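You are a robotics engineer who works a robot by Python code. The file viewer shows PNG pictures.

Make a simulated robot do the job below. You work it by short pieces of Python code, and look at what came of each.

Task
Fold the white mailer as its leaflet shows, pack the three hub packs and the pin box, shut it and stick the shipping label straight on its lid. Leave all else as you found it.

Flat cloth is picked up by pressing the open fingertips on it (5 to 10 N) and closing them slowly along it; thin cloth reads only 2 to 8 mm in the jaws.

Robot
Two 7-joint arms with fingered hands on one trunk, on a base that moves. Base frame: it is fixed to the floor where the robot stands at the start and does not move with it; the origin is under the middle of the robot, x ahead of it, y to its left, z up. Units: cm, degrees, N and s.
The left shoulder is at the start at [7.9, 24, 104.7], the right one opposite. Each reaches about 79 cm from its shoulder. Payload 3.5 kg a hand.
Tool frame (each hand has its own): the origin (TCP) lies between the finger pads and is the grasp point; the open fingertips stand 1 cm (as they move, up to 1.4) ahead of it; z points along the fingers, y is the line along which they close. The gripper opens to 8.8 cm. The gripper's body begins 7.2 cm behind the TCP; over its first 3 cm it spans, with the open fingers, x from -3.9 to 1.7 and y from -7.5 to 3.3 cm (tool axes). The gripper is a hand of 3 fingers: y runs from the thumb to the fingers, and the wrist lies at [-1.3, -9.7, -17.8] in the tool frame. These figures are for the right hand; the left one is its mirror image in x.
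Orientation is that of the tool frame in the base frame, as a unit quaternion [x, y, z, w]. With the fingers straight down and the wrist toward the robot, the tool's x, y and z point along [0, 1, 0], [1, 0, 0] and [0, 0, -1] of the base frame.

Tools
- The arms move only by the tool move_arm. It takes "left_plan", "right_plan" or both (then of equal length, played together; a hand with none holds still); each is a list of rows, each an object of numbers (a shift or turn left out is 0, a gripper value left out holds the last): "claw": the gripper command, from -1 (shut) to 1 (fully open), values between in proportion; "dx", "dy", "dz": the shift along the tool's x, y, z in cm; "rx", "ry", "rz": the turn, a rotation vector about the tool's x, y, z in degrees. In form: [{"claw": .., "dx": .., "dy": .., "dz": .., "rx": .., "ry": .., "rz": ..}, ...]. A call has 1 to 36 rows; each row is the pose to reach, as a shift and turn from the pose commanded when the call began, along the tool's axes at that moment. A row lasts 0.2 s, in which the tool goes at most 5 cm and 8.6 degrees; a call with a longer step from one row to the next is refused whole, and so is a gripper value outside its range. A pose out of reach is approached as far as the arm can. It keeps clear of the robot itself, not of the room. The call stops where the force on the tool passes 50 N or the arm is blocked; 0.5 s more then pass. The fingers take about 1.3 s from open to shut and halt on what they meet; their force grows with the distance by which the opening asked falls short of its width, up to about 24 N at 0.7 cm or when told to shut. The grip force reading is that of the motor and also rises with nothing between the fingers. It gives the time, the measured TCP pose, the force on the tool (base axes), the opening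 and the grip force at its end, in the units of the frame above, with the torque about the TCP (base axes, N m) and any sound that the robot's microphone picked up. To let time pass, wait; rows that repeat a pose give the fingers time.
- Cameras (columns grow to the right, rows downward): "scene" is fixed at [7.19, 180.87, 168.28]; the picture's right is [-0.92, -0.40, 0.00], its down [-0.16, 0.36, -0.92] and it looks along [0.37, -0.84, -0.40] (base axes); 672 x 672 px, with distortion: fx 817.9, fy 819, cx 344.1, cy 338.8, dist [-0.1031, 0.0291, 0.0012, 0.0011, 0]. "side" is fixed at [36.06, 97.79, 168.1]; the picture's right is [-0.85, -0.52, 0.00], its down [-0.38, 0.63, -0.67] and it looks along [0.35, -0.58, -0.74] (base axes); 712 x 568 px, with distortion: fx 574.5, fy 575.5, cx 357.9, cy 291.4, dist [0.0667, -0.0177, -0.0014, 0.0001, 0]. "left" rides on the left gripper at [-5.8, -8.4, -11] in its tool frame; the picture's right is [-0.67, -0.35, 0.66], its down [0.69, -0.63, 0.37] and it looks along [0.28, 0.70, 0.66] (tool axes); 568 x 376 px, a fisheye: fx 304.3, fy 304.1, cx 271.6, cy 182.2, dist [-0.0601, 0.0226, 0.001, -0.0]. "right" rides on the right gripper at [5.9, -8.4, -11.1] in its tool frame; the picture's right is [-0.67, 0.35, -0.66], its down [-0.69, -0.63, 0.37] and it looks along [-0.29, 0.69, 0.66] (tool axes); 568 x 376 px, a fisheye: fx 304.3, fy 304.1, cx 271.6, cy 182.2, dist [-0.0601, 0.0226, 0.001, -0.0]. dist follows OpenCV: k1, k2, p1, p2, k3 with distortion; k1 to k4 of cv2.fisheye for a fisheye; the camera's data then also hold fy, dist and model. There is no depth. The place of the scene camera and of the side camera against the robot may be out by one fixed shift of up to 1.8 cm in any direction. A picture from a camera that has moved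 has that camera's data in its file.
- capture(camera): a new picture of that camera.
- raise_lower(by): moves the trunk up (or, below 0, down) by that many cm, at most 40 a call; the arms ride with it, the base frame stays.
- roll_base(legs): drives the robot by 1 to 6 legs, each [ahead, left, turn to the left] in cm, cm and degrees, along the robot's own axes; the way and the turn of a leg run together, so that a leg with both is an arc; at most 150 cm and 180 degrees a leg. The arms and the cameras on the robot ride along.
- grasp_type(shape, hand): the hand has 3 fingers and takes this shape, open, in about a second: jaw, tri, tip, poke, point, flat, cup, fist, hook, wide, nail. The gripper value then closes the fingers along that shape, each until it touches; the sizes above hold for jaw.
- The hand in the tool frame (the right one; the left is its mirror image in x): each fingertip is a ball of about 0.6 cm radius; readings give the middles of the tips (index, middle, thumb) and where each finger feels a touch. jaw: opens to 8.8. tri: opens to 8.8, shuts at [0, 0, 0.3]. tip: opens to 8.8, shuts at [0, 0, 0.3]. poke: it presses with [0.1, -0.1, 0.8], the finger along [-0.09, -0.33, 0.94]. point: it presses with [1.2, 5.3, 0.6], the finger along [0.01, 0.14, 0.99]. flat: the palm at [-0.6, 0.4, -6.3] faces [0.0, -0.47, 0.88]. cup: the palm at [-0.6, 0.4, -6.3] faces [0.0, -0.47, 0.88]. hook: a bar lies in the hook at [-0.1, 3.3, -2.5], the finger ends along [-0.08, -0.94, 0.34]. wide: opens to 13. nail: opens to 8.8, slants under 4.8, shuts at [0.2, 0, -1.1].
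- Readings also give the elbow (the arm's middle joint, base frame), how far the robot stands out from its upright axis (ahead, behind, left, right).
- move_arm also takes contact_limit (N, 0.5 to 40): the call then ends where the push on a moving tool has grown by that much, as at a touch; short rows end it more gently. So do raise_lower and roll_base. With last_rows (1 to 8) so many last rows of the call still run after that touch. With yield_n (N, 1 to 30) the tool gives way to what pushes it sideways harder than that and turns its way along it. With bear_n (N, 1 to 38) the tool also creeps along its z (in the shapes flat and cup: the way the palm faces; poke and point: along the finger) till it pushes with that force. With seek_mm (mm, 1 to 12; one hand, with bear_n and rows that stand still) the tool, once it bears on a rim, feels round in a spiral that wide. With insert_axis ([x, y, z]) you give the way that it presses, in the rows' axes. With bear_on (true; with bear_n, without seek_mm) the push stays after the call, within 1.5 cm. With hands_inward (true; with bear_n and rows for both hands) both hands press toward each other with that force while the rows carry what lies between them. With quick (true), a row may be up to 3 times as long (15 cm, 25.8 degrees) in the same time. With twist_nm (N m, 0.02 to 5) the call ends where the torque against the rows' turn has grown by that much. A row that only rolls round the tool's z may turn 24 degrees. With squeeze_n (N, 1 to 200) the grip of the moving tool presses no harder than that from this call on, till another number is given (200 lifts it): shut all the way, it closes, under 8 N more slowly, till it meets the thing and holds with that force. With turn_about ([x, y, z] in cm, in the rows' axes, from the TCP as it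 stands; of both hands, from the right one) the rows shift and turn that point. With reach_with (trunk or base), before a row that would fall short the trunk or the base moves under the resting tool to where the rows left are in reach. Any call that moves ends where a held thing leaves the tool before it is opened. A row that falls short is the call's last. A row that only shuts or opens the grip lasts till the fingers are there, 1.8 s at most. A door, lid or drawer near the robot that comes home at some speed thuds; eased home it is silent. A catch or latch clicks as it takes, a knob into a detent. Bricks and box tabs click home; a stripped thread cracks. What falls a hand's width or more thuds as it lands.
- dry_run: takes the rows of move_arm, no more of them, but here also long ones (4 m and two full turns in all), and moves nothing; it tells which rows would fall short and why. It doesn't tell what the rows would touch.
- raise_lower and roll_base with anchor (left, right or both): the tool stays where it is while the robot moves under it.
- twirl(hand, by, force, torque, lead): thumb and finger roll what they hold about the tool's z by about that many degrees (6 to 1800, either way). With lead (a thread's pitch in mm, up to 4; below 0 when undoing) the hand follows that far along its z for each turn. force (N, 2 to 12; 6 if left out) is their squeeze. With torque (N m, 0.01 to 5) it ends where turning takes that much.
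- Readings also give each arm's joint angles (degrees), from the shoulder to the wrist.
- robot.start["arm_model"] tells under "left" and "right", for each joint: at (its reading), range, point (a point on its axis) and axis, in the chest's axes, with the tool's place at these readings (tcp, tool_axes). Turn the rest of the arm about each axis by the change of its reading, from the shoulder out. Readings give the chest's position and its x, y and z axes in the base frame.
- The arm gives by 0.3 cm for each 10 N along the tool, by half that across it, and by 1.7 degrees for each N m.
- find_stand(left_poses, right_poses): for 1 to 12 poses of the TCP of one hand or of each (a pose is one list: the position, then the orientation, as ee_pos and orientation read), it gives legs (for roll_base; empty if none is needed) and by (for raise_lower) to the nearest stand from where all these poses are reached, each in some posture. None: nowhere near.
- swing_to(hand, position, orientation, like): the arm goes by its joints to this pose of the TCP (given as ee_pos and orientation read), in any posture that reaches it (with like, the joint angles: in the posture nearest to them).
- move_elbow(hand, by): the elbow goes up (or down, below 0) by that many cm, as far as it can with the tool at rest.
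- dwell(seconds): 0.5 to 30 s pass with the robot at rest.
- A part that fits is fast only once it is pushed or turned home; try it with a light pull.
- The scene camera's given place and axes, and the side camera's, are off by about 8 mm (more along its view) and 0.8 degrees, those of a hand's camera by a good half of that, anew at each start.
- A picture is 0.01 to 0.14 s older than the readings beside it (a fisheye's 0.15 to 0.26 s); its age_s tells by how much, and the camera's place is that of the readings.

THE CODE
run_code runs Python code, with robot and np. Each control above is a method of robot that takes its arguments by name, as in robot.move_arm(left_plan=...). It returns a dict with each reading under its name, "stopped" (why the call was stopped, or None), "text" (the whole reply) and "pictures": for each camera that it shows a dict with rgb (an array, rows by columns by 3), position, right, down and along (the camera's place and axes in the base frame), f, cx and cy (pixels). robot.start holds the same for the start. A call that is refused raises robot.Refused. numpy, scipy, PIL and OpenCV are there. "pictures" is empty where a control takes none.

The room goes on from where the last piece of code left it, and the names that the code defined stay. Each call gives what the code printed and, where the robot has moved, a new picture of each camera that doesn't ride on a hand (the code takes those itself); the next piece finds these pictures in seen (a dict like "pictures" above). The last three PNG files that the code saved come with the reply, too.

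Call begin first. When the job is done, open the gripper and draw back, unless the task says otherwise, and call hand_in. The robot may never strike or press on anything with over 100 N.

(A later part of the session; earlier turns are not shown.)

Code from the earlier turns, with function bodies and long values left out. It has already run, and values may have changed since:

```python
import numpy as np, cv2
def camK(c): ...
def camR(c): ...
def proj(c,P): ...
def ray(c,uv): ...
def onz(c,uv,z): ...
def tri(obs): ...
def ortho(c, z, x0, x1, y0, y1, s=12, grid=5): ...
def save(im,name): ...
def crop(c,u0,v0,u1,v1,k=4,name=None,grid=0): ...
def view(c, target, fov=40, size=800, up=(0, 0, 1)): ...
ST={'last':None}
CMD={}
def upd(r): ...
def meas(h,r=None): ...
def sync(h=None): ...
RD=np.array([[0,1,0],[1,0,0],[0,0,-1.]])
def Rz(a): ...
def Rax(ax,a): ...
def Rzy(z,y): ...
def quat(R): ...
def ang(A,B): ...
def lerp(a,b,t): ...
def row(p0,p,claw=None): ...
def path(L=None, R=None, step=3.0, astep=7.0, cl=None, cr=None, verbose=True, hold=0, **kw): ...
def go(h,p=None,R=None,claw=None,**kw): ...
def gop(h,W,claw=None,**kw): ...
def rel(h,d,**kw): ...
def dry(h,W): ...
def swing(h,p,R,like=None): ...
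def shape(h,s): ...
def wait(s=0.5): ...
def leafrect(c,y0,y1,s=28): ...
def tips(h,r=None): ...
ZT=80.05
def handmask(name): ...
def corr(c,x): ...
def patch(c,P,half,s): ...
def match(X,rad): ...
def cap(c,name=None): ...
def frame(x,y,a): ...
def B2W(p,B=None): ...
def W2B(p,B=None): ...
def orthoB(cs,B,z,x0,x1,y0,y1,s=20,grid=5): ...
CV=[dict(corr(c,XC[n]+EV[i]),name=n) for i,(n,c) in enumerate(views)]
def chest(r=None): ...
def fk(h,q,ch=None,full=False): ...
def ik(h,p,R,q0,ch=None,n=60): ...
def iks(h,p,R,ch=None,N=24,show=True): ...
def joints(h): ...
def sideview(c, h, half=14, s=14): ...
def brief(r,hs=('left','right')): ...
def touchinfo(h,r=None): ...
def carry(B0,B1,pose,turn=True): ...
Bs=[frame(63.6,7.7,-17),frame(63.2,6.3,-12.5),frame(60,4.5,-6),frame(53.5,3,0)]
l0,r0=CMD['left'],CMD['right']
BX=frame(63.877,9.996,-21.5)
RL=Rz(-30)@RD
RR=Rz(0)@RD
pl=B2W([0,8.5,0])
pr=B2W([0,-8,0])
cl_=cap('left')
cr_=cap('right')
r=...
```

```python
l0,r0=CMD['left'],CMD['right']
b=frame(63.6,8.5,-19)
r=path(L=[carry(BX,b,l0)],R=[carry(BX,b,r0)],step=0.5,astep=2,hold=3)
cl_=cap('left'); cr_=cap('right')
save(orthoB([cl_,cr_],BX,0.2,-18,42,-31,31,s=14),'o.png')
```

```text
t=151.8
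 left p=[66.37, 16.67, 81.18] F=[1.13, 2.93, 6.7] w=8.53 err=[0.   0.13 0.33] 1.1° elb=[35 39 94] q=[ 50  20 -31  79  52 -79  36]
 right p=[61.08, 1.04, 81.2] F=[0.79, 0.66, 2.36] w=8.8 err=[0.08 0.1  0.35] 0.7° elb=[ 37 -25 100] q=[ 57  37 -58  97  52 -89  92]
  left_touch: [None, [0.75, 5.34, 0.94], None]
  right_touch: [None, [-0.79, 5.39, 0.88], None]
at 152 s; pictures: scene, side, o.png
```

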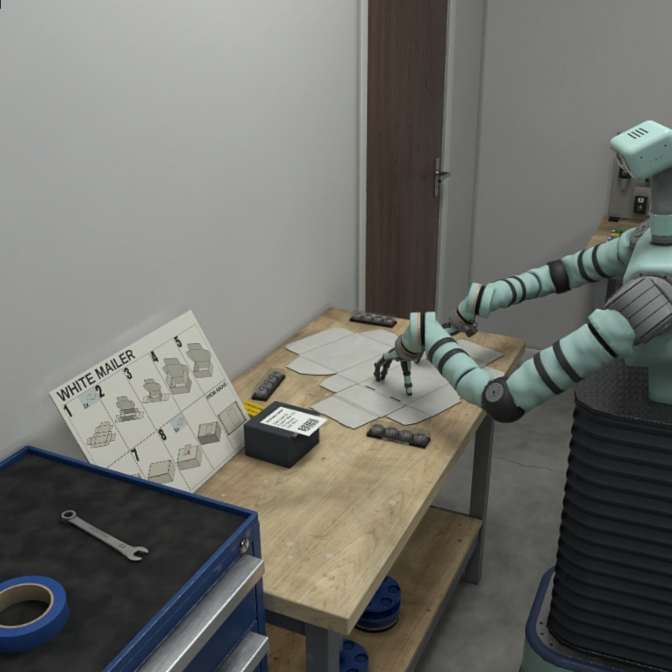

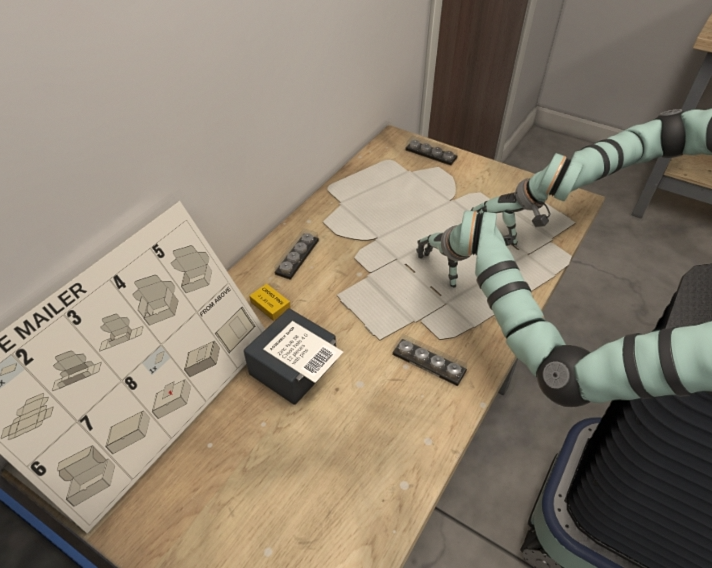

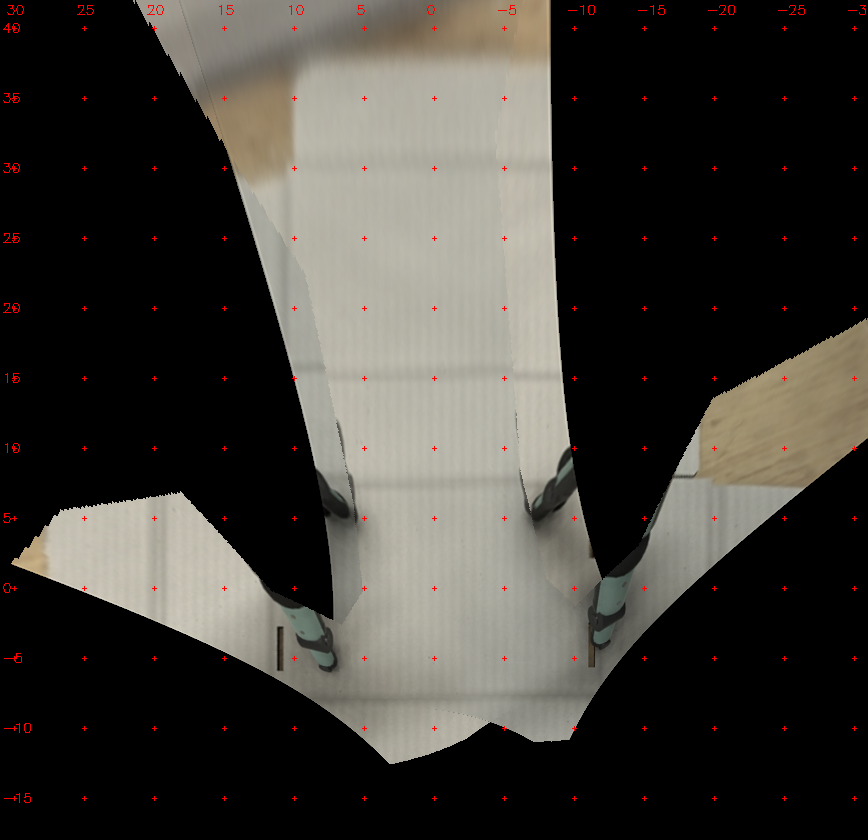

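```python
path(L=[(CMD['left'][0]+[0,0,5],None)],R=[(CMD['right'][0]+[0,0,5],None)],verbose=False)
RL=Rz(-30)@RD; RR=Rz(0)@RD
ptl=B2W([4,7.5,0]); ptr=B2W([4,-7.5,0])
tipL=np.array([0.84,8.9,-1.6]); tipR=np.array([-0.84,8.9,-1.6])
pl=ptl-RL@tipL; pr=ptr-RR@tipR
path(L=[(pl+[0,0,7],RL)],R=[(pr+[0,0,7],RR)],verbose=False)
shape('left','flat'); shape('right','flat'); r=wait(0.5); print(r['left_fingertips'],r['right_fingertips'])
tipL=np.array(r['left_fingertips'][1]); tipR=np.array(r['right_fingertips'][1])
pl=ptl-RL@tipL; pr=ptr-RR@tipR
path(L=[(pl+[0,0,2],RL)],R=[(pr+[0,0,2],RR)],hold=2)
for z in [1.3,1.1,0.9,0.7,0.5,0.3]:
    r=path(L=[(pl+[0,0,z],RL)],R=[(pr+[0,0,z],RR)],hold=3,verbose=False)
    print(z,r['left_mean force'],r['right_mean force'],(tips('left')[:,2]-ZT).round(2),(tips('right')[:,2]-ZT).round(2))
    if min(r['left_mean force'][2],r['right_mean force'][2])>3.5: break
brief(r); print(r['left_fingertips'],r['right_fingertips'])
```

```text
left flat [[-0.94, 7.83, -1.71], [0.89, 8.56, -1.34], [-4.17, 4.2, -3.73]] None
right flat [[0.86, 7.84, -1.74], [-0.93, 8.45, -1.32], [4.2, 4.21, -3.68]] None
[[-1.02, 8.1, -2.16], [0.93, 8.92, -1.55], [-3.24, 4.81, -3.85]] [[0.86, 7.84, -1.74], [-0.93, 8.88, -1.65], [3.38, 4.74, -3.9]]
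t=157.2
 left p=[61.77, 19.26, 80.78] F=[0.35, -0.15, 0.27] w=8.06 err=[-0.39  0.1   0.28] 0.5° elb=[32 43 92] q=[ 42  25 -30  93  56 -84  36]
 right p=[55.9, 2.57, 80.68] F=[0.08, 0.08, -0.09] w=0.0 err=[-0.07  0.09  0.28] 0.2° elb=[ 36 -26  98] q=[  54   36  -60  107   53 -101  105]
1.3 [-0.27, -0.02, -0.12] [-0.1, 0.19, -0.21] [2.12 1.52 3.81] [1.55 1.48 3.71]
1.1 [-0.1, 0.29, 0.07] [-0.17, -0.22, -0.01] [1.94 1.34 3.63] [1.43 1.36 3.59]
0.9 [0.02, 0.23, 0.5] [-0.03, -0.14, -0.44] [1.61 1.01 3.3 ] [1.16 1.09 3.32]
0.7 [0.29, 0.18, -0.01] [-0.46, -0.03, 0.01] [1.36 0.76 3.05] [0.94 0.87 3.1 ]
0.5 [-0.55, -0.17, 1.03] [0.1, -0.27, 1.66] [1.21 0.73 2.89] [0.66 0.69 2.91]
0.3 [0.35, -0.29, 2.59] [-0.26, -0.07, 2.94] [1.1  0.62 2.77] [1.   0.56 2.74]
t=163.4
 left p=[61.98, 19.28, 78.91] F=[0.35, -0.29, 2.59] w=8.06 err=[-0.18  0.12  0.11] 0.7° elb=[31 42 92] q=[ 41  25 -31  90  53 -80  34]
 right p=[55.79, 2.58, 78.86] F=[-0.26, -0.07, 2.94] w=0.0 err=[-0.18  0.1   0.16] 0.4° elb=[ 35 -25  97] q=[ 53  35 -61 105  49 -98 105]
  left_touch: [None, [0.83, 9.0, -1.35], None]
  right_touch: [None, [-0.94, 9.01, -1.3], None]
[[-1.02, 8.1, -2.16], [0.91, 8.97, -1.66], [-3.38, 4.66, -3.88]] [[0.95, 8.23, -2.13], [-0.93, 8.96, -1.69], [3.38, 4.74, -3.9]]
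at 163 s; pictures: scene, side
```

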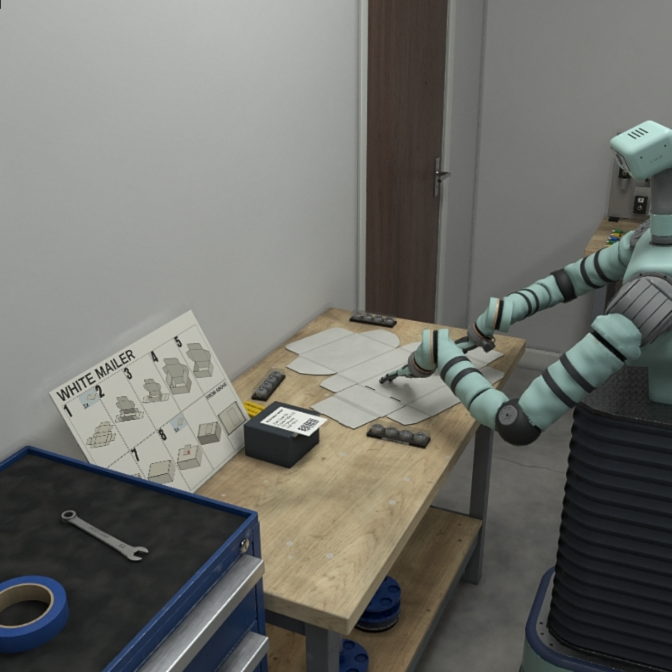

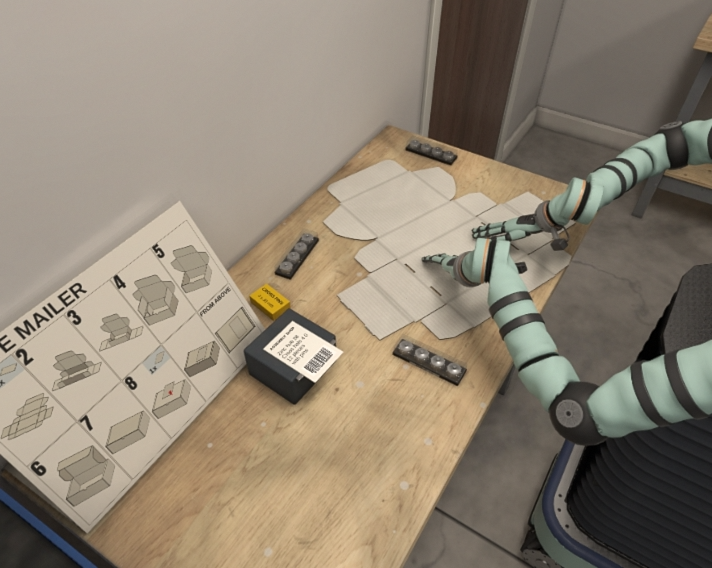

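```python
r=path(L=[(pl+[0,0,0.1],RL)],R=[(pr+[0,0,0.1],RR)],hold=3)
l0,r0=CMD['left'],CMD['right']; B0=BX
b=frame(63.6,8.5,-19)
r=path(L=[carry(B0,b,l0)],R=[carry(B0,b,r0)],step=0.5,astep=2,hold=3)
cl_=cap('left'); cr_=cap('right')
save(orthoB([cl_,cr_],b,0.2,-18,42,-31,31,s=14),'o.png')
```

```text
t=164.4
 left p=[62.0, 19.36, 78.72] F=[-0.52, 0.81, 4.09] w=8.06 err=[-0.16  0.2   0.12] 1.0° elb=[31 43 92] q=[ 41  25 -31  90  53 -79  34]
 right p=[55.95, 2.55, 78.79] F=[-0.14, -0.06, 3.52] w=0.0 err=[-0.02  0.07  0.29] 0.5° elb=[ 35 -25  97] q=[ 53  35 -62 105  49 -98 104]
  left_touch: [None, [0.91, 8.99, -1.27], None]
  right_touch: [None, [-0.93, 8.97, -1.4], None]
t=166.3
 left p=[61.34, 17.77, 78.86] F=[-0.05, 2.49, 5.74] w=8.06 err=[-0.14  0.19  0.26] 1.3° elb=[31 41 91] q=[ 41  22 -32  92  49 -81  39]
 right p=[56.04, 0.68, 78.9] F=[0.12, 2.2, 4.8] w=0.0 err=[0.01 0.03 0.4 ] 1.2° elb=[ 34 -27  98] q=[ 53  40 -62 107  48 -92 100]
  left_touch: [None, [0.87, 8.79, -1.22], None]
  right_touch: [None, [-1.06, 8.92, -1.2], None]
at 166 s; pictures: scene, side, o.png
```

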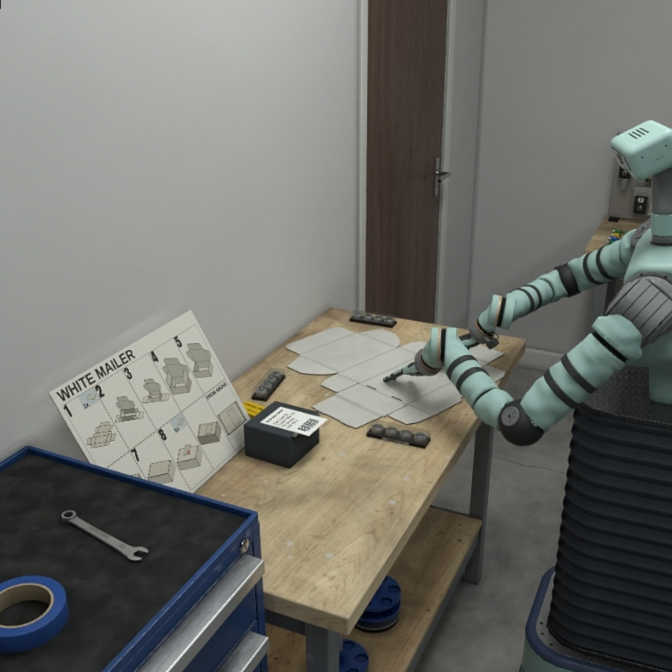

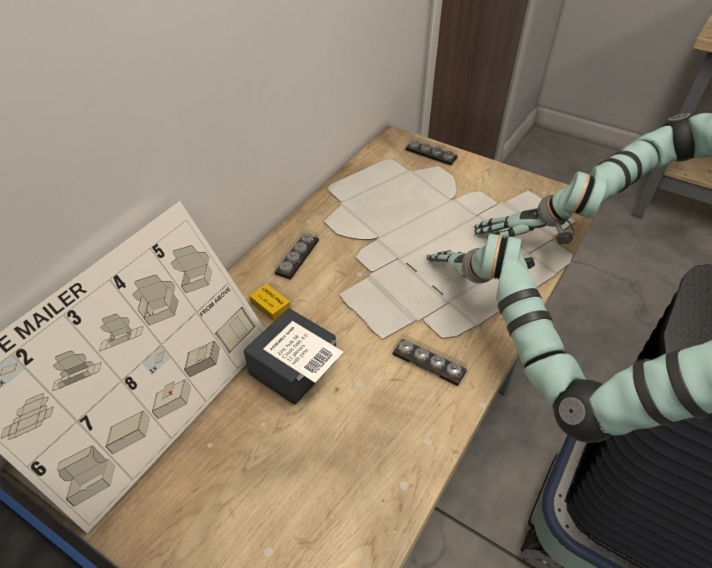

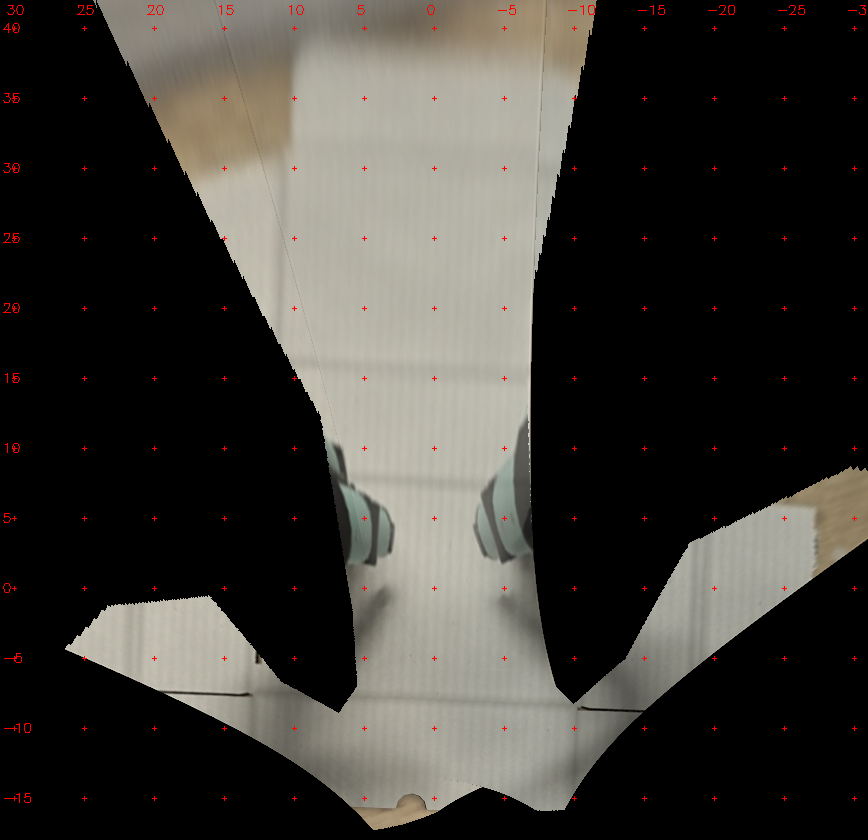

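```python
lib4=r'''
def T(R=np.eye(3),t=(0,0,0)):
    M=np.eye(4); M[:3,:3]=R; M[:3,3]=t; return M
def hinge(origin,out,a):
    # child frame: x out of the hinge, z its inner face; a>0 folds up/in
    out=np.array(out,float); R0=np.c_[out,np.cross([0,0,1],out),[0,0,1]]
    return T(R0@Rax([0,-1,0],a) if a else R0,origin)
AZ=dict(F=0,K=0,FL=0,FR=0,KL=0,KR=0,SL=0,SR=0,RL=0,RR=0,IL=0,IR=0,D=0,WL=0,WR=0,U=0)
def panels(B,A=None):
    a=dict(AZ); a.update(A or {}); P={}
    M0=T(B[1],B[0]+[0,0,0.14])
    P['B']=(M0,[(-7.7,-11.84),(7.7,-11.84),(7.7,11.84),(-7.7,11.84)])
    MF=M0@hinge((-7.7,0,0),(-1,0,0),a['F']); MK=M0@hinge((7.7,0,0),(1,0,0),a['K'])
    P['F']=(MF,[(0,-11.52),(7.8,-11.52),(7.8,-1.05),(7.1,-.8),(6.8,0),(7.1,.8),(7.8,1.05),(7.8,11.52),(0,11.52)])
    P['K']=(MK,[(0,-11.52),(7.83,-11.52),(7.83,11.52),(0,11.52)])
    ear=[(0,0.35),(6.9,0.35),(7.3,0.7),(7.3,6.0),(4.8,7.3),(0,7.6)]
    for n,M,sg in [('FL',MF,-1),('FR',MF,1),('KL',MK,1),('KR',MK,-1)]:
        P[n]=(M@hinge((0,sg*11.52,0),(0,sg,0),a[n]),[(u,-sg*v) for u,v in ear])
    MD=MK@hinge((7.83,0,0),(1,0,0),a['D']); P['D']=(MD,[(0,-10.65),(14.95,-10.65),(14.95,10.65),(0,10.65)])
    wing=[(0,0.25),(1.3,0.5),(2.6,1.1),(4.8,3.2),(6.3,5.3),(7.0,6.5),(7.0,11.9),(0,14.3)]
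    for n,sg in [('WL',1),('WR',-1)]: P[n]=(MD@hinge((0,sg*10.65,0),(0,sg,0),a[n]),[(u,-sg*v) for u,v in wing])
    P['U']=(MD@hinge((14.95,0,0),(1,0,0),a['U']),[(0,-10.25),(5.5,-10.25),(6.8,-9.7),(7.3,-8.5),(7.3,8.5),(6.8,9.7),(5.5,10.25),(0,10.25)])
    for n,sg in [('L',1),('R',-1)]:
        MS=M0@hinge((0,sg*11.84,0),(0,sg,0),a['S'+n]); P['S'+n]=(MS,[(0,-7.8),(7.9,-7.8),(7.9,7.8),(0,7.8)])
        MR=MS@hinge((7.9,0,0),(1,0,0),a['R'+n]); P['R'+n]=(MR,[(0,-7.4),(.68,-7.4),(.68,7.4),(0,7.4)])
        P['I'+n]=(MR@hinge((.68,0,0),(1,0,0),a['I'+n]),[(0,-7.38),(7.6,-7.1),(7.6,-5.5),(7.93,-5.4),(7.93,-2.8),(7.6,-2.7),(7.6,2.7),(7.93,2.8),(7.93,5.4),(7.6,5.5),(7.6,7.1),(0,7.38)])
    return P
def ppt(P,n,u,v,w=0): return (P[n][0]@np.array([u,v,w,1.]))[:3]
def ppoly(P,n,ds=1.0):
    M,pl=P[n]; pl=np.array(pl+[pl[0]],float); o=[]
    for a,b in zip(pl[:-1],pl[1:]):
        k=max(1,int(np.linalg.norm(b-a)/ds)); o+=[a+(b-a)*j/k for j in range(k)]
    o=np.array(o); return (np.c_[o,np.zeros(len(o)),np.ones(len(o))]@M.T)[:,:3]
def overlay(c,B=None,A=None,k=2,box=None,only=None,name=None,col=(255,0,0)):
    P=panels(B or BX,A); im=cv2.resize(c['rgb'],None,fx=k,fy=k,interpolation=cv2.INTER_CUBIC)
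    for n in P:
        if only and n not in only: continue
        uv=proj(c,ppoly(P,n,0.7))
        for q in uv:
            if q[0]>-100: cv2.circle(im,(int((q[0]+.5)*k),int((q[1]+.5)*k)),1,col,-1)
    if box: im=im[int(box[1]*k):int(box[3]*k),int(box[0]*k):int(box[2]*k)]
    if name: save(im,name)
    return im
def whiteness(c):
    f=c['rgb'].astype(np.float32); return cv2.GaussianBlur((f[...,2]+1)/(f[...,0]+1),(0,0),0.6), f.mean(-1)
def fitflat(cs,B,A=None,use=None,rng=1.5):
    # pose of the blank from its outline against the wood
    out=[]
    for it,rg in enumerate([rng,0.6,0.4]):
        P=panels(B,A); rows=[]; polys={n:W2B(ppoly(P,n,50),B)[:,:2].astype(np.float32) for n in P}
        for n in P:
            if use and n not in use: continue
            pts=ppoly(P,n,0.6); pb=W2B(pts,B); cen=pb.mean(0)
            for i in range(len(pb)):
                a,b=pb[i-1],pb[(i+1)%len(pb)]; t=(b-a)[:2]; t/=np.linalg.norm(t)+1e-9; nr=np.array([t[1],-t[0],0])
                if nr@(pb[i]-cen)<0: nr=-nr
                q=pb[i]+nr*1.2
                if any(cv2.pointPolygonTest(polys[m],(float(q[0]),float(q[1])),False)>=0 for m in polys): continue
                rows.append((pb[i]+[0,0,0.06],nr))
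        pb=np.array([r[0] for r in rows]); nr=np.array([r[1] for r in rows]); s=np.arange(-rg-.5,rg+.5,0.04); Aq=[];bq=[]
        for c in cs:
            w,g=whiteness(c); uv=proj(c,B2W(pb[:,None]+s[None,:,None]*nr[:,None],B)).astype(np.float32)
            pw=cv2.remap(w,uv[...,0],uv[...,1],cv2.INTER_LINEAR,borderValue=0); pg=cv2.remap(g,uv[...,0],uv[...,1],cv2.INTER_LINEAR,borderValue=0)
            for i in range(len(pb)):
                a,b=pw[i,:6].mean(),pw[i,-6:].mean()
                if not(0.8<a<1.05 and 0.4<b<a-0.14 and pg[i].min()>70 and pg[i,:6].mean()>120): continue
                d=s[0]+0.04*np.clip((pw[i]-b)/(a-b),0,1).sum()
                Aq.append([nr[i,0],nr[i,1],nr[i,1]*pb[i,0]-nr[i,0]*pb[i,1]]); bq.append(d)
        Aq=np.array(Aq); bq=np.array(bq); wt=np.ones(len(bq))
        for j in range(10):
            x=np.linalg.lstsq(Aq*wt[:,None],bq*wt,rcond=None)[0]; e=bq-Aq@x; wt=1/np.sqrt(1+(e/0.15)**2)
        B=(B2W([x[0],x[1],0],B),B[1]@Rz(np.degrees(x[2])))
    print('fit',B[0][:2].round(2),round(yaw(B),2),'n',len(bq),'res %.2f'%np.median(abs(e)))
    return B
def yaw(B): return float(np.degrees(np.arctan2(B[1][1,0],B[1][0,0])))
'''
open('lib4.py','w').write(lib4); exec(lib4)
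b0=fitflat([CV[-2]],frame(63.877,9.996,-21.5))
b0=fitflat(CV[:-2],frame(63.877,9.996,-21.5))
cs=cap('side'); BX=fitflat([cs],BX)
overlay(cs,k=3,box=(300,130,620,400),name='o.png');
```

```text
fit [63.91 10.07] -21.62 n 342 res 0.06
fit [63.92 10.03] -21.61 n 2089 res 0.06
fit [63.76  9.62] -21.18 n 280 res 0.05
at 166 s; pictures: o.png
```

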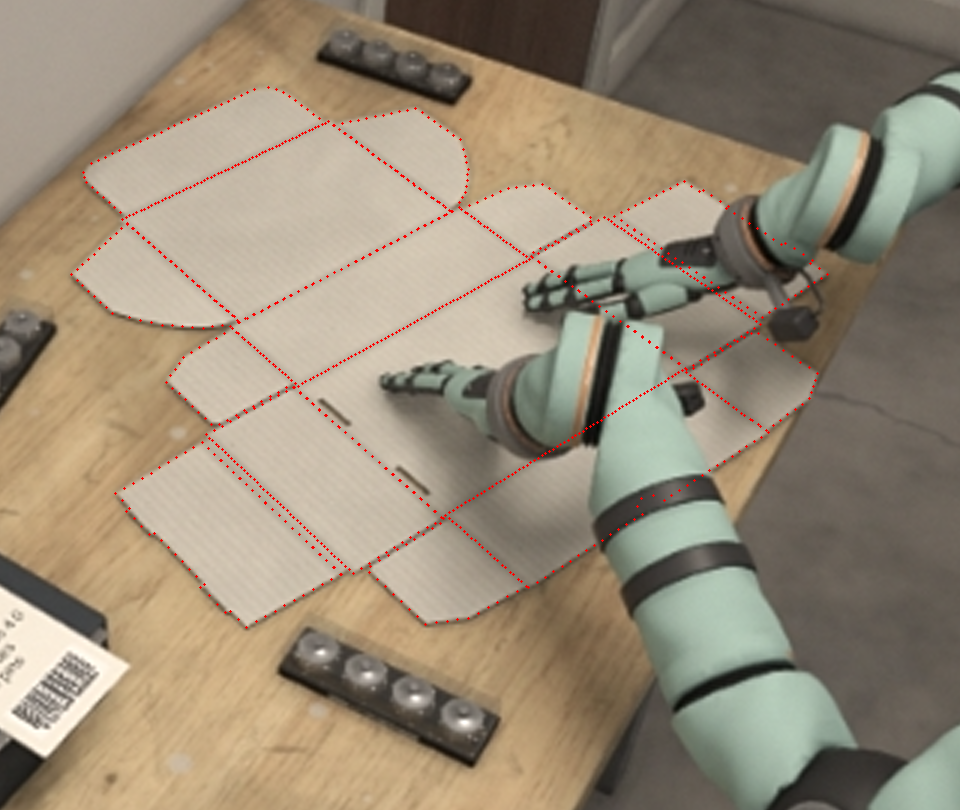

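```python
for b in [frame(63.6,7.7,-17),frame(63.2,6.3,-12.5)]:
    r=path(L=[carry(BX,b,CMD['left'])],R=[carry(BX,b,CMD['right'])],step=0.5,astep=2,hold=3)
    cs=cap('side'); BX=fitflat([cs],lerp(BX,b,0.8),rng=2)
overlay(cs,k=3,box=(300,130,620,400),name='o.png');
```

```text
t=168.6
 left p=[60.6, 15.63, 78.97] F=[1.21, 1.87, 5.61] w=8.06 err=[-0.15  0.16  0.37] 1.1° elb=[31 40 91] q=[ 40  19 -32  92  44 -84  46]
 right p=[56.6, -1.67, 78.99] F=[-2.18, 1.88, 4.69] w=0.0 err=[0.06 0.14 0.49] 1.0° elb=[ 34 -30  99] q=[ 52  45 -62 108  48 -84  92]
  left_touch: [None, [0.92, 8.95, -1.29], None]
  right_touch: [None, [-0.91, 8.88, -1.21], None]
fit [63.64  9.01] -20.41 n 282 res 0.05
t=170.9
 left p=[59.3, 12.34, 78.83] F=[0.72, 2.01, 5.49] w=8.06 err=[-0.14  0.03  0.23] 1.0° elb=[30 36 90] q=[ 40  12 -34  92  36 -92  59]
 right p=[57.79, -5.37, 78.78] F=[-1.09, 0.86, 4.48] w=0.0 err=[0.13 0.03 0.28] 1.2° elb=[ 33 -33 102] q=[ 52  52 -61 106  50 -70  77]
  left_touch: [None, [0.86, 8.87, -1.35], None]
  right_touch: [None, [-0.95, 8.97, -1.18], None]
fit [63.49  8.15] -19.02 n 284 res 0.05
at 171 s; pictures: scene, side, o.png
```

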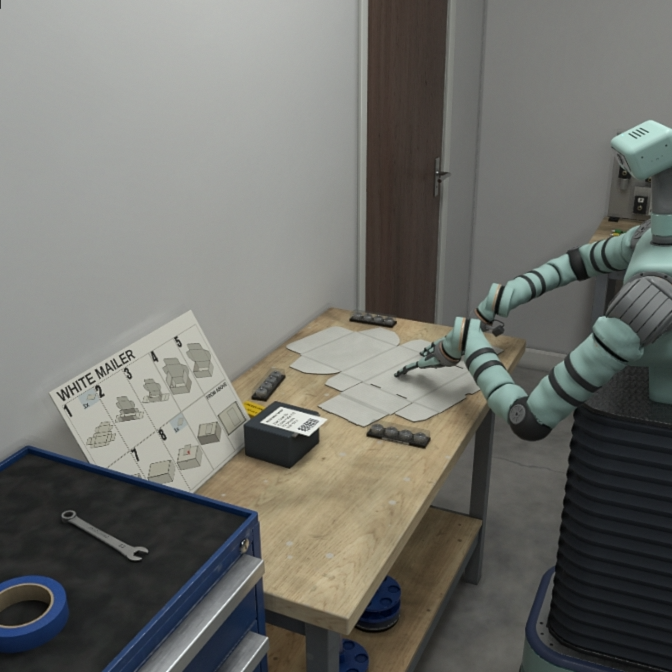

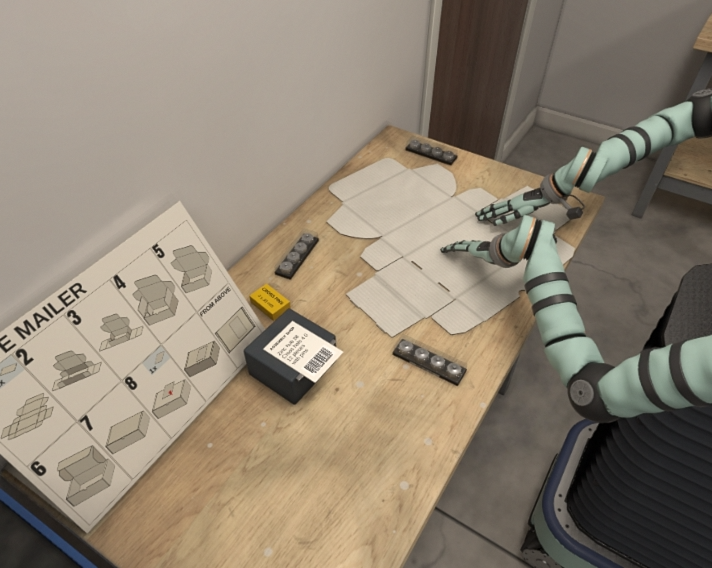

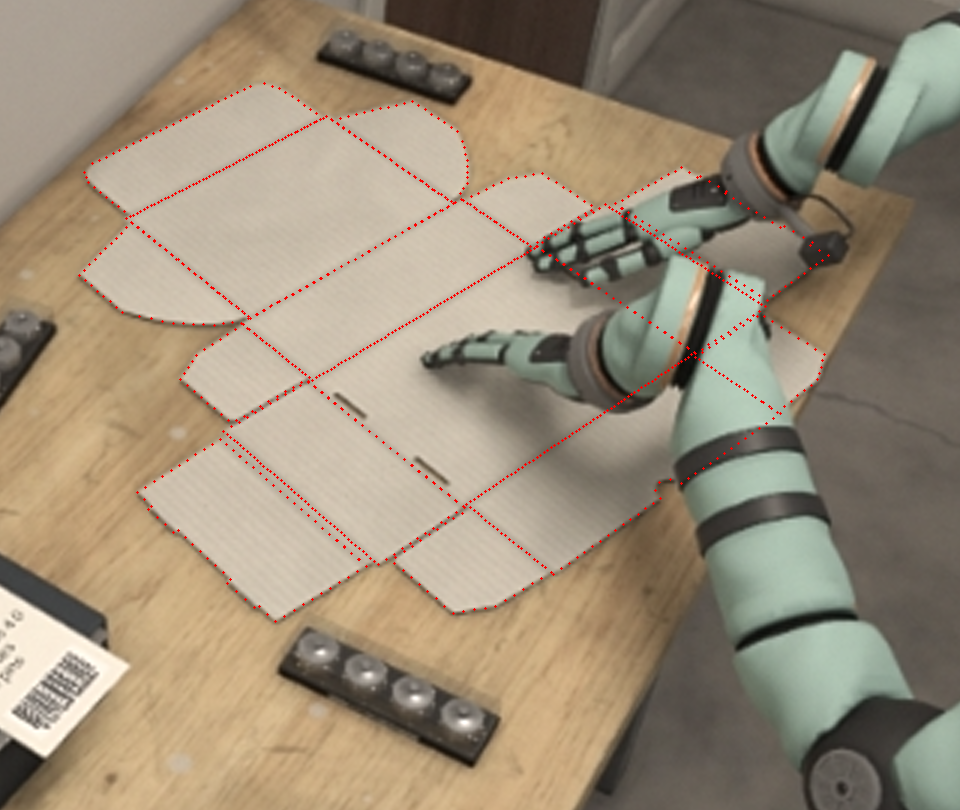

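```python
path(L=[(CMD['left'][0]+[0,0,7],None)],R=[(CMD['right'][0]+[0,0,7],None)],verbose=False)
shape('left','poke'); shape('right','poke'); r=wait(1); print(r['left_fingertips'],r['right_fingertips'])
RL=Rz(-15)@RD; RR=Rz(0)@RD
tipL=np.array(r['left_fingertips'][0]); tipR=np.array(r['right_fingertips'][0])
cs=cap('side'); BX=fitflat([cs],BX)
ptl=B2W([9.2,20.4,0]); ptr=B2W([9.2,-20.4,0]); print(ptl,ptr)
pl=ptl-RL@tipL; pr=ptr-RR@tipR
path(L=[(pl+[0,0,5],RL),(pl+[0,0,1.6],RL)],R=[(pr+[0,0,5],RR),(pr+[0,0,1.6],RR)],hold=2)
zl=zr=1.0
for i in range(8):
    r=path(L=[(pl+[0,0,zl],RL)],R=[(pr+[0,0,zr],RR)],hold=3,verbose=False)
    print(zl,zr,r['left_mean force'],r['right_mean force'],(tips('left')[0]-ptl).round(2),(tips('right')[0]-ptr).round(2))
    a=r['left_mean force'][2]>1.5; b=r['right_mean force'][2]>1.5
    if a and b: break
    if not a: zl-=0.12
    if not b: zr-=0.12
brief(r)
save(np.hstack([crop(cap('left'),170,130,430,330,3),crop(cap('right'),110,130,370,330,3)]),'o.png')
```

```text
left poke [[-0.1, 0.28, 0.4], [0.78, -0.36, -3.69], [-1.04, 0.15, -3.27]] None
right poke [[0.18, 0.12, 0.28], [-0.83, -0.3, -3.56], [1.2, 0.19, -3.17]] None
[[-0.15, -0.01, 0.2], [0.83, -0.22, -3.94], [-0.42, -0.17, -3.49]] [[0.13, 0.06, 0.39], [-0.79, -0.34, -3.91], [0.53, -0.28, -3.36]]
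fit [63.47  8.14] -19.02 n 277 res 0.06
[78.81529527 24.43196964 80.05      ] [ 65.52046441 -14.14117481  80.05      ]
t=178.5
 left p=[78.84, 24.65, 82.05] F=[-0.18, 0.14, -0.03] w=0.01 err=[-0.02  0.08  0.2 ] 0.3° elb=[ 41  34 104] q=[ 72  16 -24  30  53 -58  16]
 right p=[65.44, -14.19, 82.14] F=[0.13, 0.24, 0.16] w=0.0 err=[-0.02  0.08  0.1 ] 0.3° elb=[ 34 -33 105] q=[ 57  56 -57  93  60 -68  75]
1.0 1.0 [-0.33, 0.19, -0.12] [0.19, -0.29, 0.07] [ 0.01 -0.09  1.13] [ 0.11 -0.03  1.09]
0.88 0.88 [-0.07, 0.38, 0.26] [-0.14, 0.1, -0.5] [ 0.08 -0.09  1.04] [0.12 0.14 1.01]
0.76 0.76 [-0.18, -0.2, -0.03] [-0.17, 0.1, 0.04] [ 0.02 -0.18  0.81] [0.18 0.1  0.89]
0.64 0.64 [-0.3, -0.05, 0.41] [-0.16, -0.26, -0.23] [-0.01 -0.06  0.81] [0.13 0.17 0.69]
0.52 0.52 [0.09, -0.54, 0.11] [0.1, -0.18, 0.03] [ 0.02 -0.12  0.76] [0.12 0.1  0.49]
0.4 0.4 [0.12, -0.13, 0.43] [0.05, -0.05, 0.02] [-0.14 -0.07  0.66] [0.07 0.06 0.5 ]
0.28 0.28 [0.55, 0.1, 3.41] [0.01, -0.45, 1.52] [-0.16 -0.1   0.67] [0.01 0.15 0.67]
t=185.2
 left p=[78.83, 24.42, 80.98] F=[0.55, 0.1, 3.41] w=0.01 err=[-0.03 -0.15  0.45] 0.3° elb=[ 42  33 104] q=[ 73  15 -24  25  53 -55  12]
 right p=[65.54, -14.19, 80.91] F=[0.01, -0.45, 1.52] w=0.0 err=[0.08 0.08 0.19] 0.4° elb=[ 34 -33 104] q=[ 56  55 -58  91  58 -67  74]
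  left_touch: [[-0.4, 0.14, 0.9], None, None]
  right_touch: [[0.33, 0.3, 0.93], None, None]
at 185 s; pictures: scene, side, o.png
```

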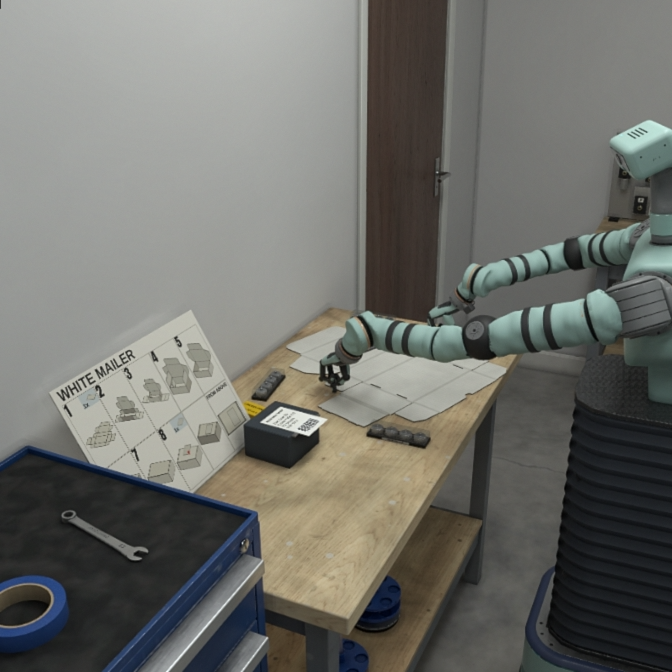

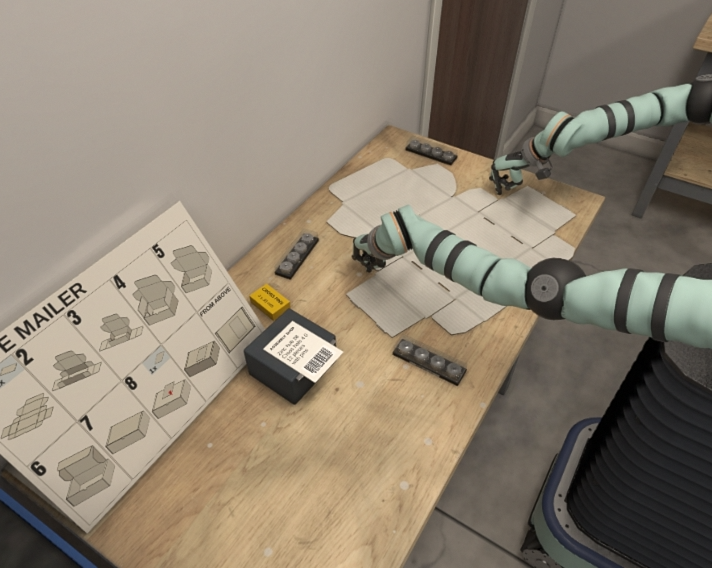

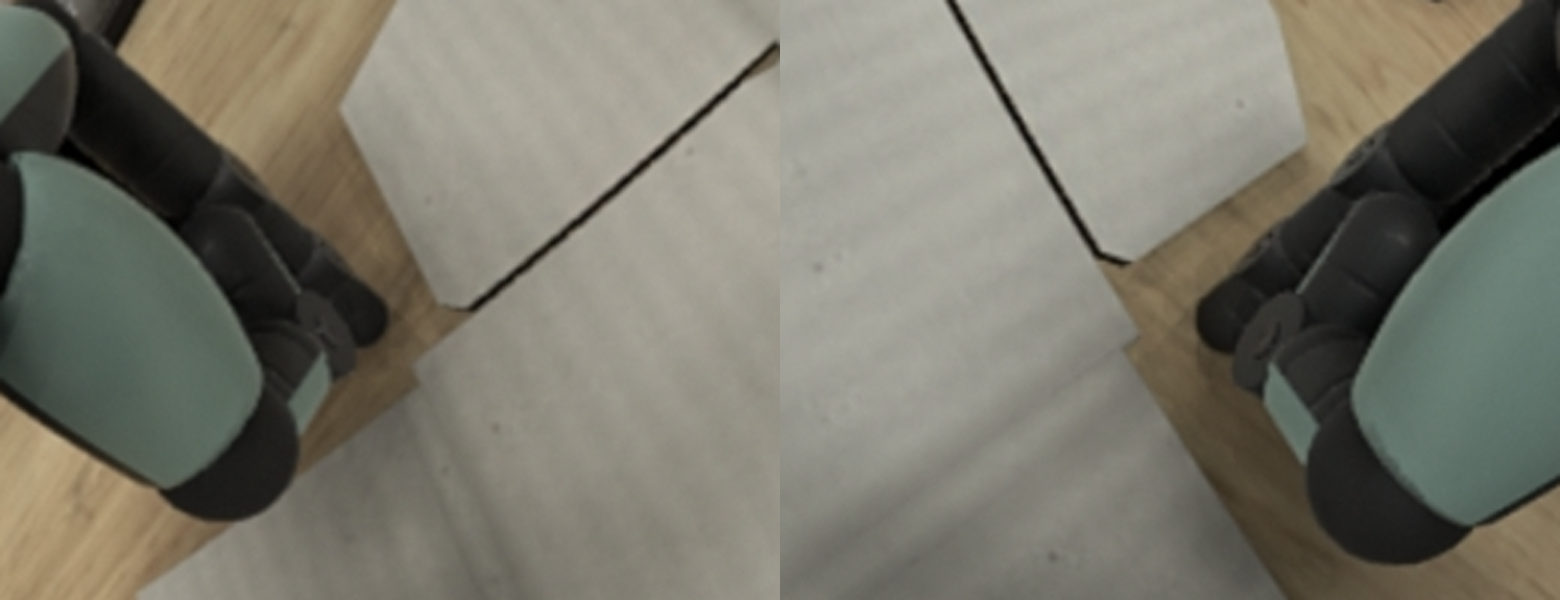

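```python
def WL(b): return (B2W([8.3,19.5,0.3],b)-RL@tipL,RL)
def WR(b): return (B2W([8.3,-19.5,0.25],b)-RR@tipR,RR)
Bs=[BX,frame(63.2,6.5,-13),frame(60,4.5,-6)]
r=path(L=[WL(b) for b in Bs],R=[WR(b) for b in Bs],step=0.5,astep=2,hold=3)
cs=cap('side'); BX=fitflat([cs],Bs[-1],rng=2)
overlay(cs,k=3,box=(300,130,620,400),name='o.png');
```

```text
t=190.1
 left p=[70.03, 23.16, 80.95] F=[2.38, 0.34, 5.97] w=0.01 err=[-0.31 -0.01  0.4 ] 0.4° elb=[35 40 95] q=[ 51  23 -26  73  49 -78  40]
 right p=[66.26, -15.73, 80.85] F=[1.33, 1.16, 5.43] w=0.0 err=[0.1  0.16 0.16] 0.5° elb=[ 33 -34 104] q=[ 56  56 -57  89  59 -64  70]
  left_touch: [[-0.43, 0.16, 0.75], None, None]
  right_touch: [[0.44, 0.36, 0.85], None, None]
fit [59.33  5.07] -7.92 n 254 res 0.05
at 190 s; pictures: scene, side, o.png
```

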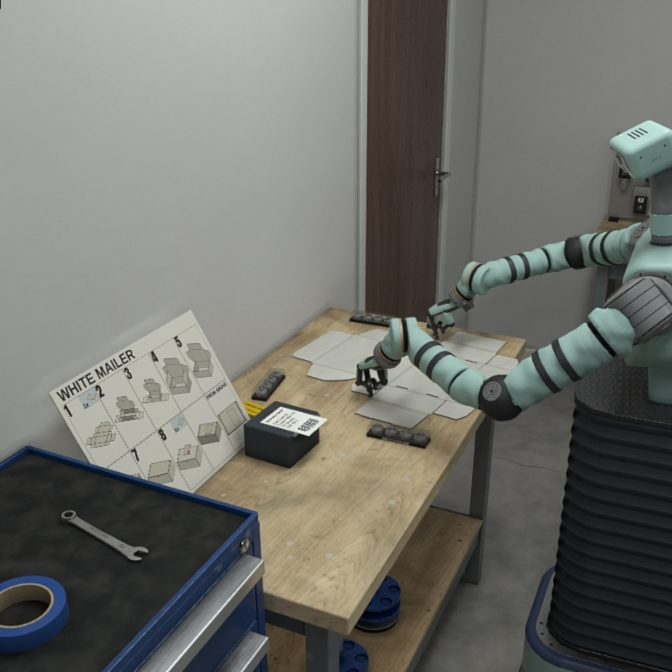

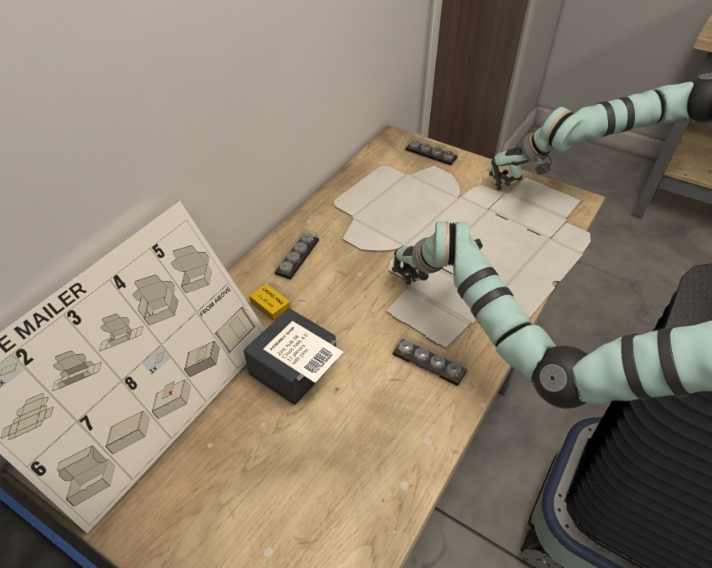

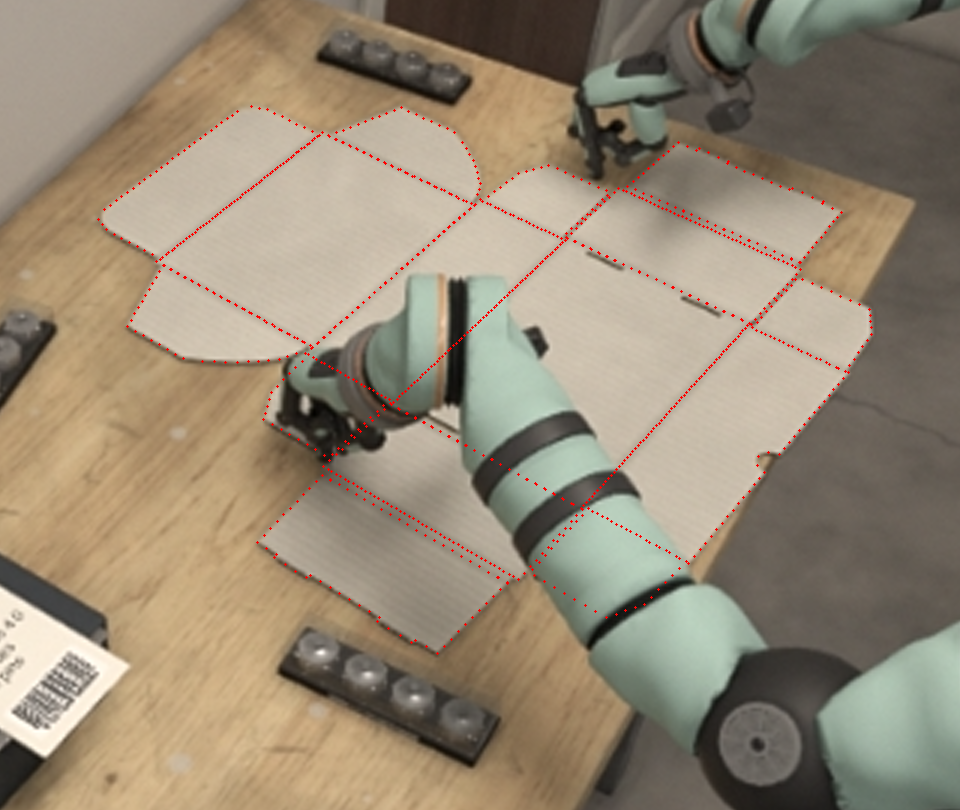

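```python
def WL(b): return (B2W([8.3,19.5,0.4],b)-RL@tipL,RL)
def WR(b): return (B2W([8.3,-19.5,0.35],b)-RR@tipR,RR)
Bs=[frame(57,4,-1),frame(53.5,3.5,0)]
r=path(L=[WL(b) for b in Bs],R=[WR(b) for b in Bs],step=0.4,astep=2,hold=3)
cs=cap('side'); BX=fitflat([cs],Bs[-1],rng=2)
overlay(cs,k=3,box=(300,130,620,400),name='o.png');
```

```text
t=195.4
 left p=[61.44, 23.28, 80.82] F=[1.14, 0.51, 2.38] w=0.01 err=[-0.41  0.14  0.17] 0.3° elb=[30 43 91] q=[ 38  26 -26  98  49 -90  51]
 right p=[62.0, -15.99, 80.96] F=[1.15, -0.24, 2.52] w=0.0 err=[0.26 0.14 0.17] 0.2° elb=[ 31 -36 105] q=[ 52  62 -57 101  57 -67  78]
  left_touch: [[-0.46, -0.01, 0.73], None, None]
  right_touch: [[0.2, 0.11, 0.61], None, None]
fit [53.78  3.56] 1.94 n 215 res 0.05
at 195 s; pictures: scene, side, o.png
```

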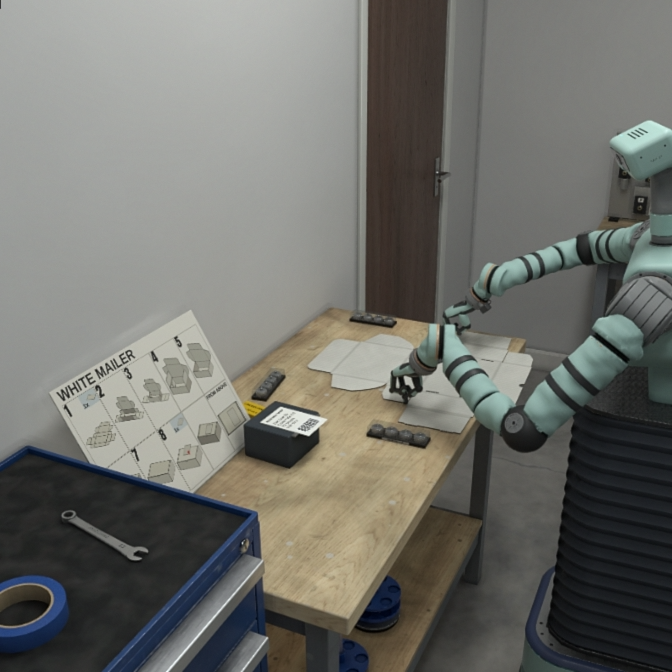

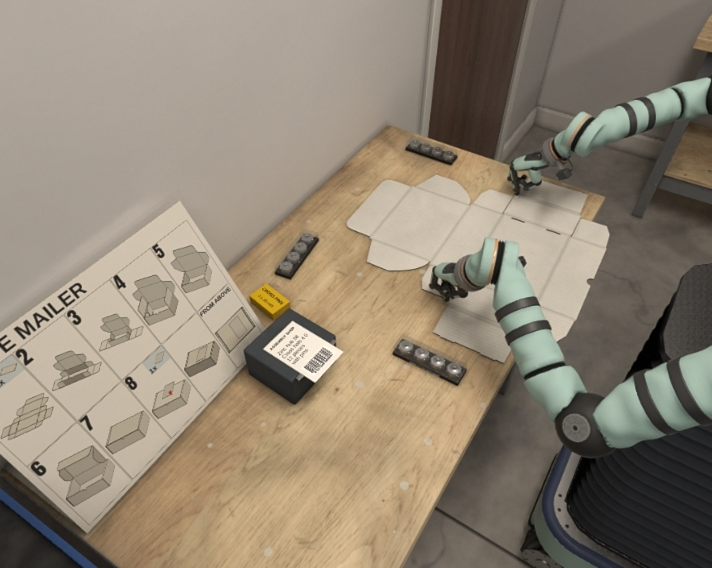

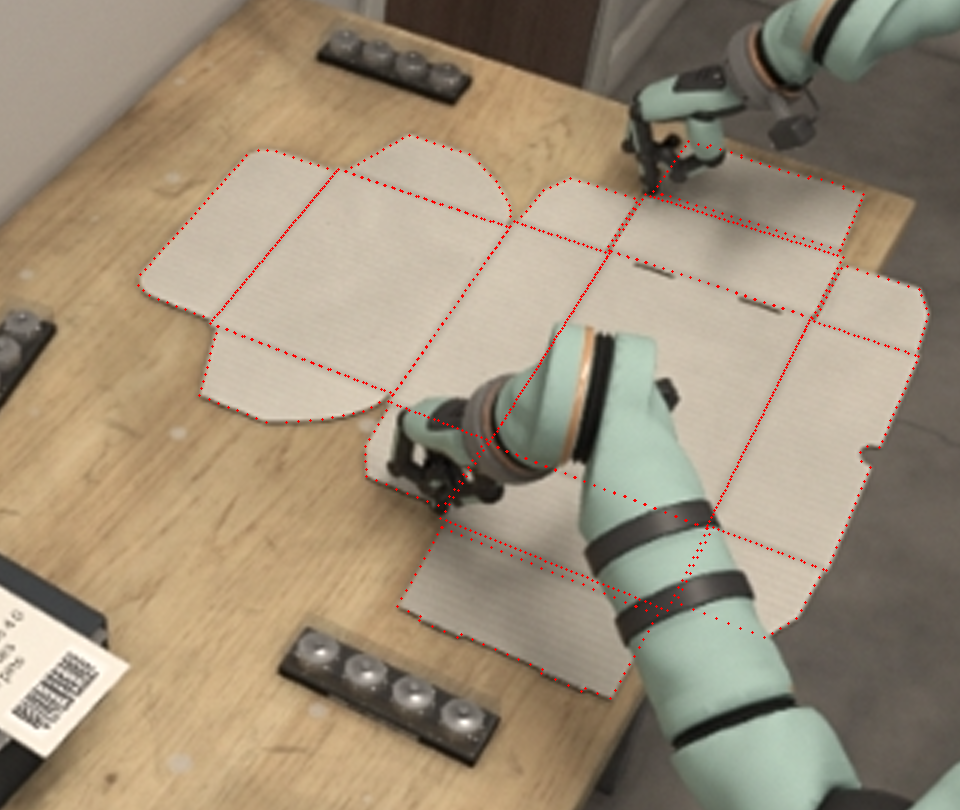

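```python
path(L=[(CMD['left'][0]+[0,0,10],None)],R=[(CMD['right'][0]+[0,0,10],None)],verbose=False)
r=upd(robot.roll_base(legs=[[-12,-6.5,0]])); sync(); brief(r); print(r['robot x, y, heading'])
cs=cap('side'); BX=fitflat([cs],BX)
RH=Rz(-65)@RD
print('hold'); o=iks('left',B2W([2,5,1.2]),RH)
Rf=Rz(10)@Rax([0,1,0],-10)@RD; tipF=np.array([-0.9,8.9,-1.6])
print('push'); o=iks('right',B2W([-14,-4,-2])-Rf@tipF,Rf)
```

```text
t=199.3
 left p=[49.71, 16.35, 90.68] F=[1.1, 0.4, 0.3] w=0.01 err=[0. 0. 0.] 0.0° elb=[21 36 94] q=[  46   26  -21  104   63 -111   61]
 right p=[49.82, -22.73, 90.83] F=[-0.2, -0.8, -0.4] w=0.0 err=[0. 0. 0.] 0.0° elb=[ 19 -44 110] q=[ 60  69 -53 108  72 -78  79]
[-5.81, 2.99, 0.1]
fit [53.75  3.56] 1.96 n 254 res 0.05
hold
[ 87.  33. -97.  56. -63.  39. 126.] margin 46 elbow [ 31.  32. 111.] wrist [53. 18. 99.]
[  73.   31.  -66.   56. -100.   55.  129.] margin 43 elbow [ 29.  33. 105.] wrist [53. 18. 99.]
[ 60.  17. -27.  55.  83. -79. -19.] margin 40 elbow [26. 30. 98.] wrist [53. 18. 99.]
[ 57.   5.  -1.  55.  65. -92. -23.] margin 28 elbow [25. 25. 96.] wrist [53. 18. 99.]
[  97.   29. -121.   56.  -22.   31.  108.] margin 26 elbow [ 32.  30. 115.] wrist [53. 18. 99.]
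[ 105.   21. -144.   55. -142.  -33.  -81.] margin 3 elbow [ 32.  25. 117.] wrist [53. 18. 99.]
push
[ -1.   5. -37. 120.   0. -79.  49.] margin 24 elbow [ -3. -21.  84.] wrist [19. -5. 91.]
[ 24.  29. -60. 121.  14. -95.  92.] margin 23 elbow [ 10. -32.  88.] wrist [19. -5. 91.]
[  42.   36.  -78.  122.  141.  101. -127.] margin 22 elbow [ 18. -34.  93.] wrist [19. -5. 91.]
[  47.   37.  -82.  122.   25. -101.  120.] margin 22 elbow [ 20. -33.  95.] wrist [19. -5. 91.]
[ 112.    2. -145.  120.   46.  -86. -164.] margin 2 elbow [ 29.  -8. 117.] wrist [19. -5. 91.]
at 199 s; pictures: scene, side
```

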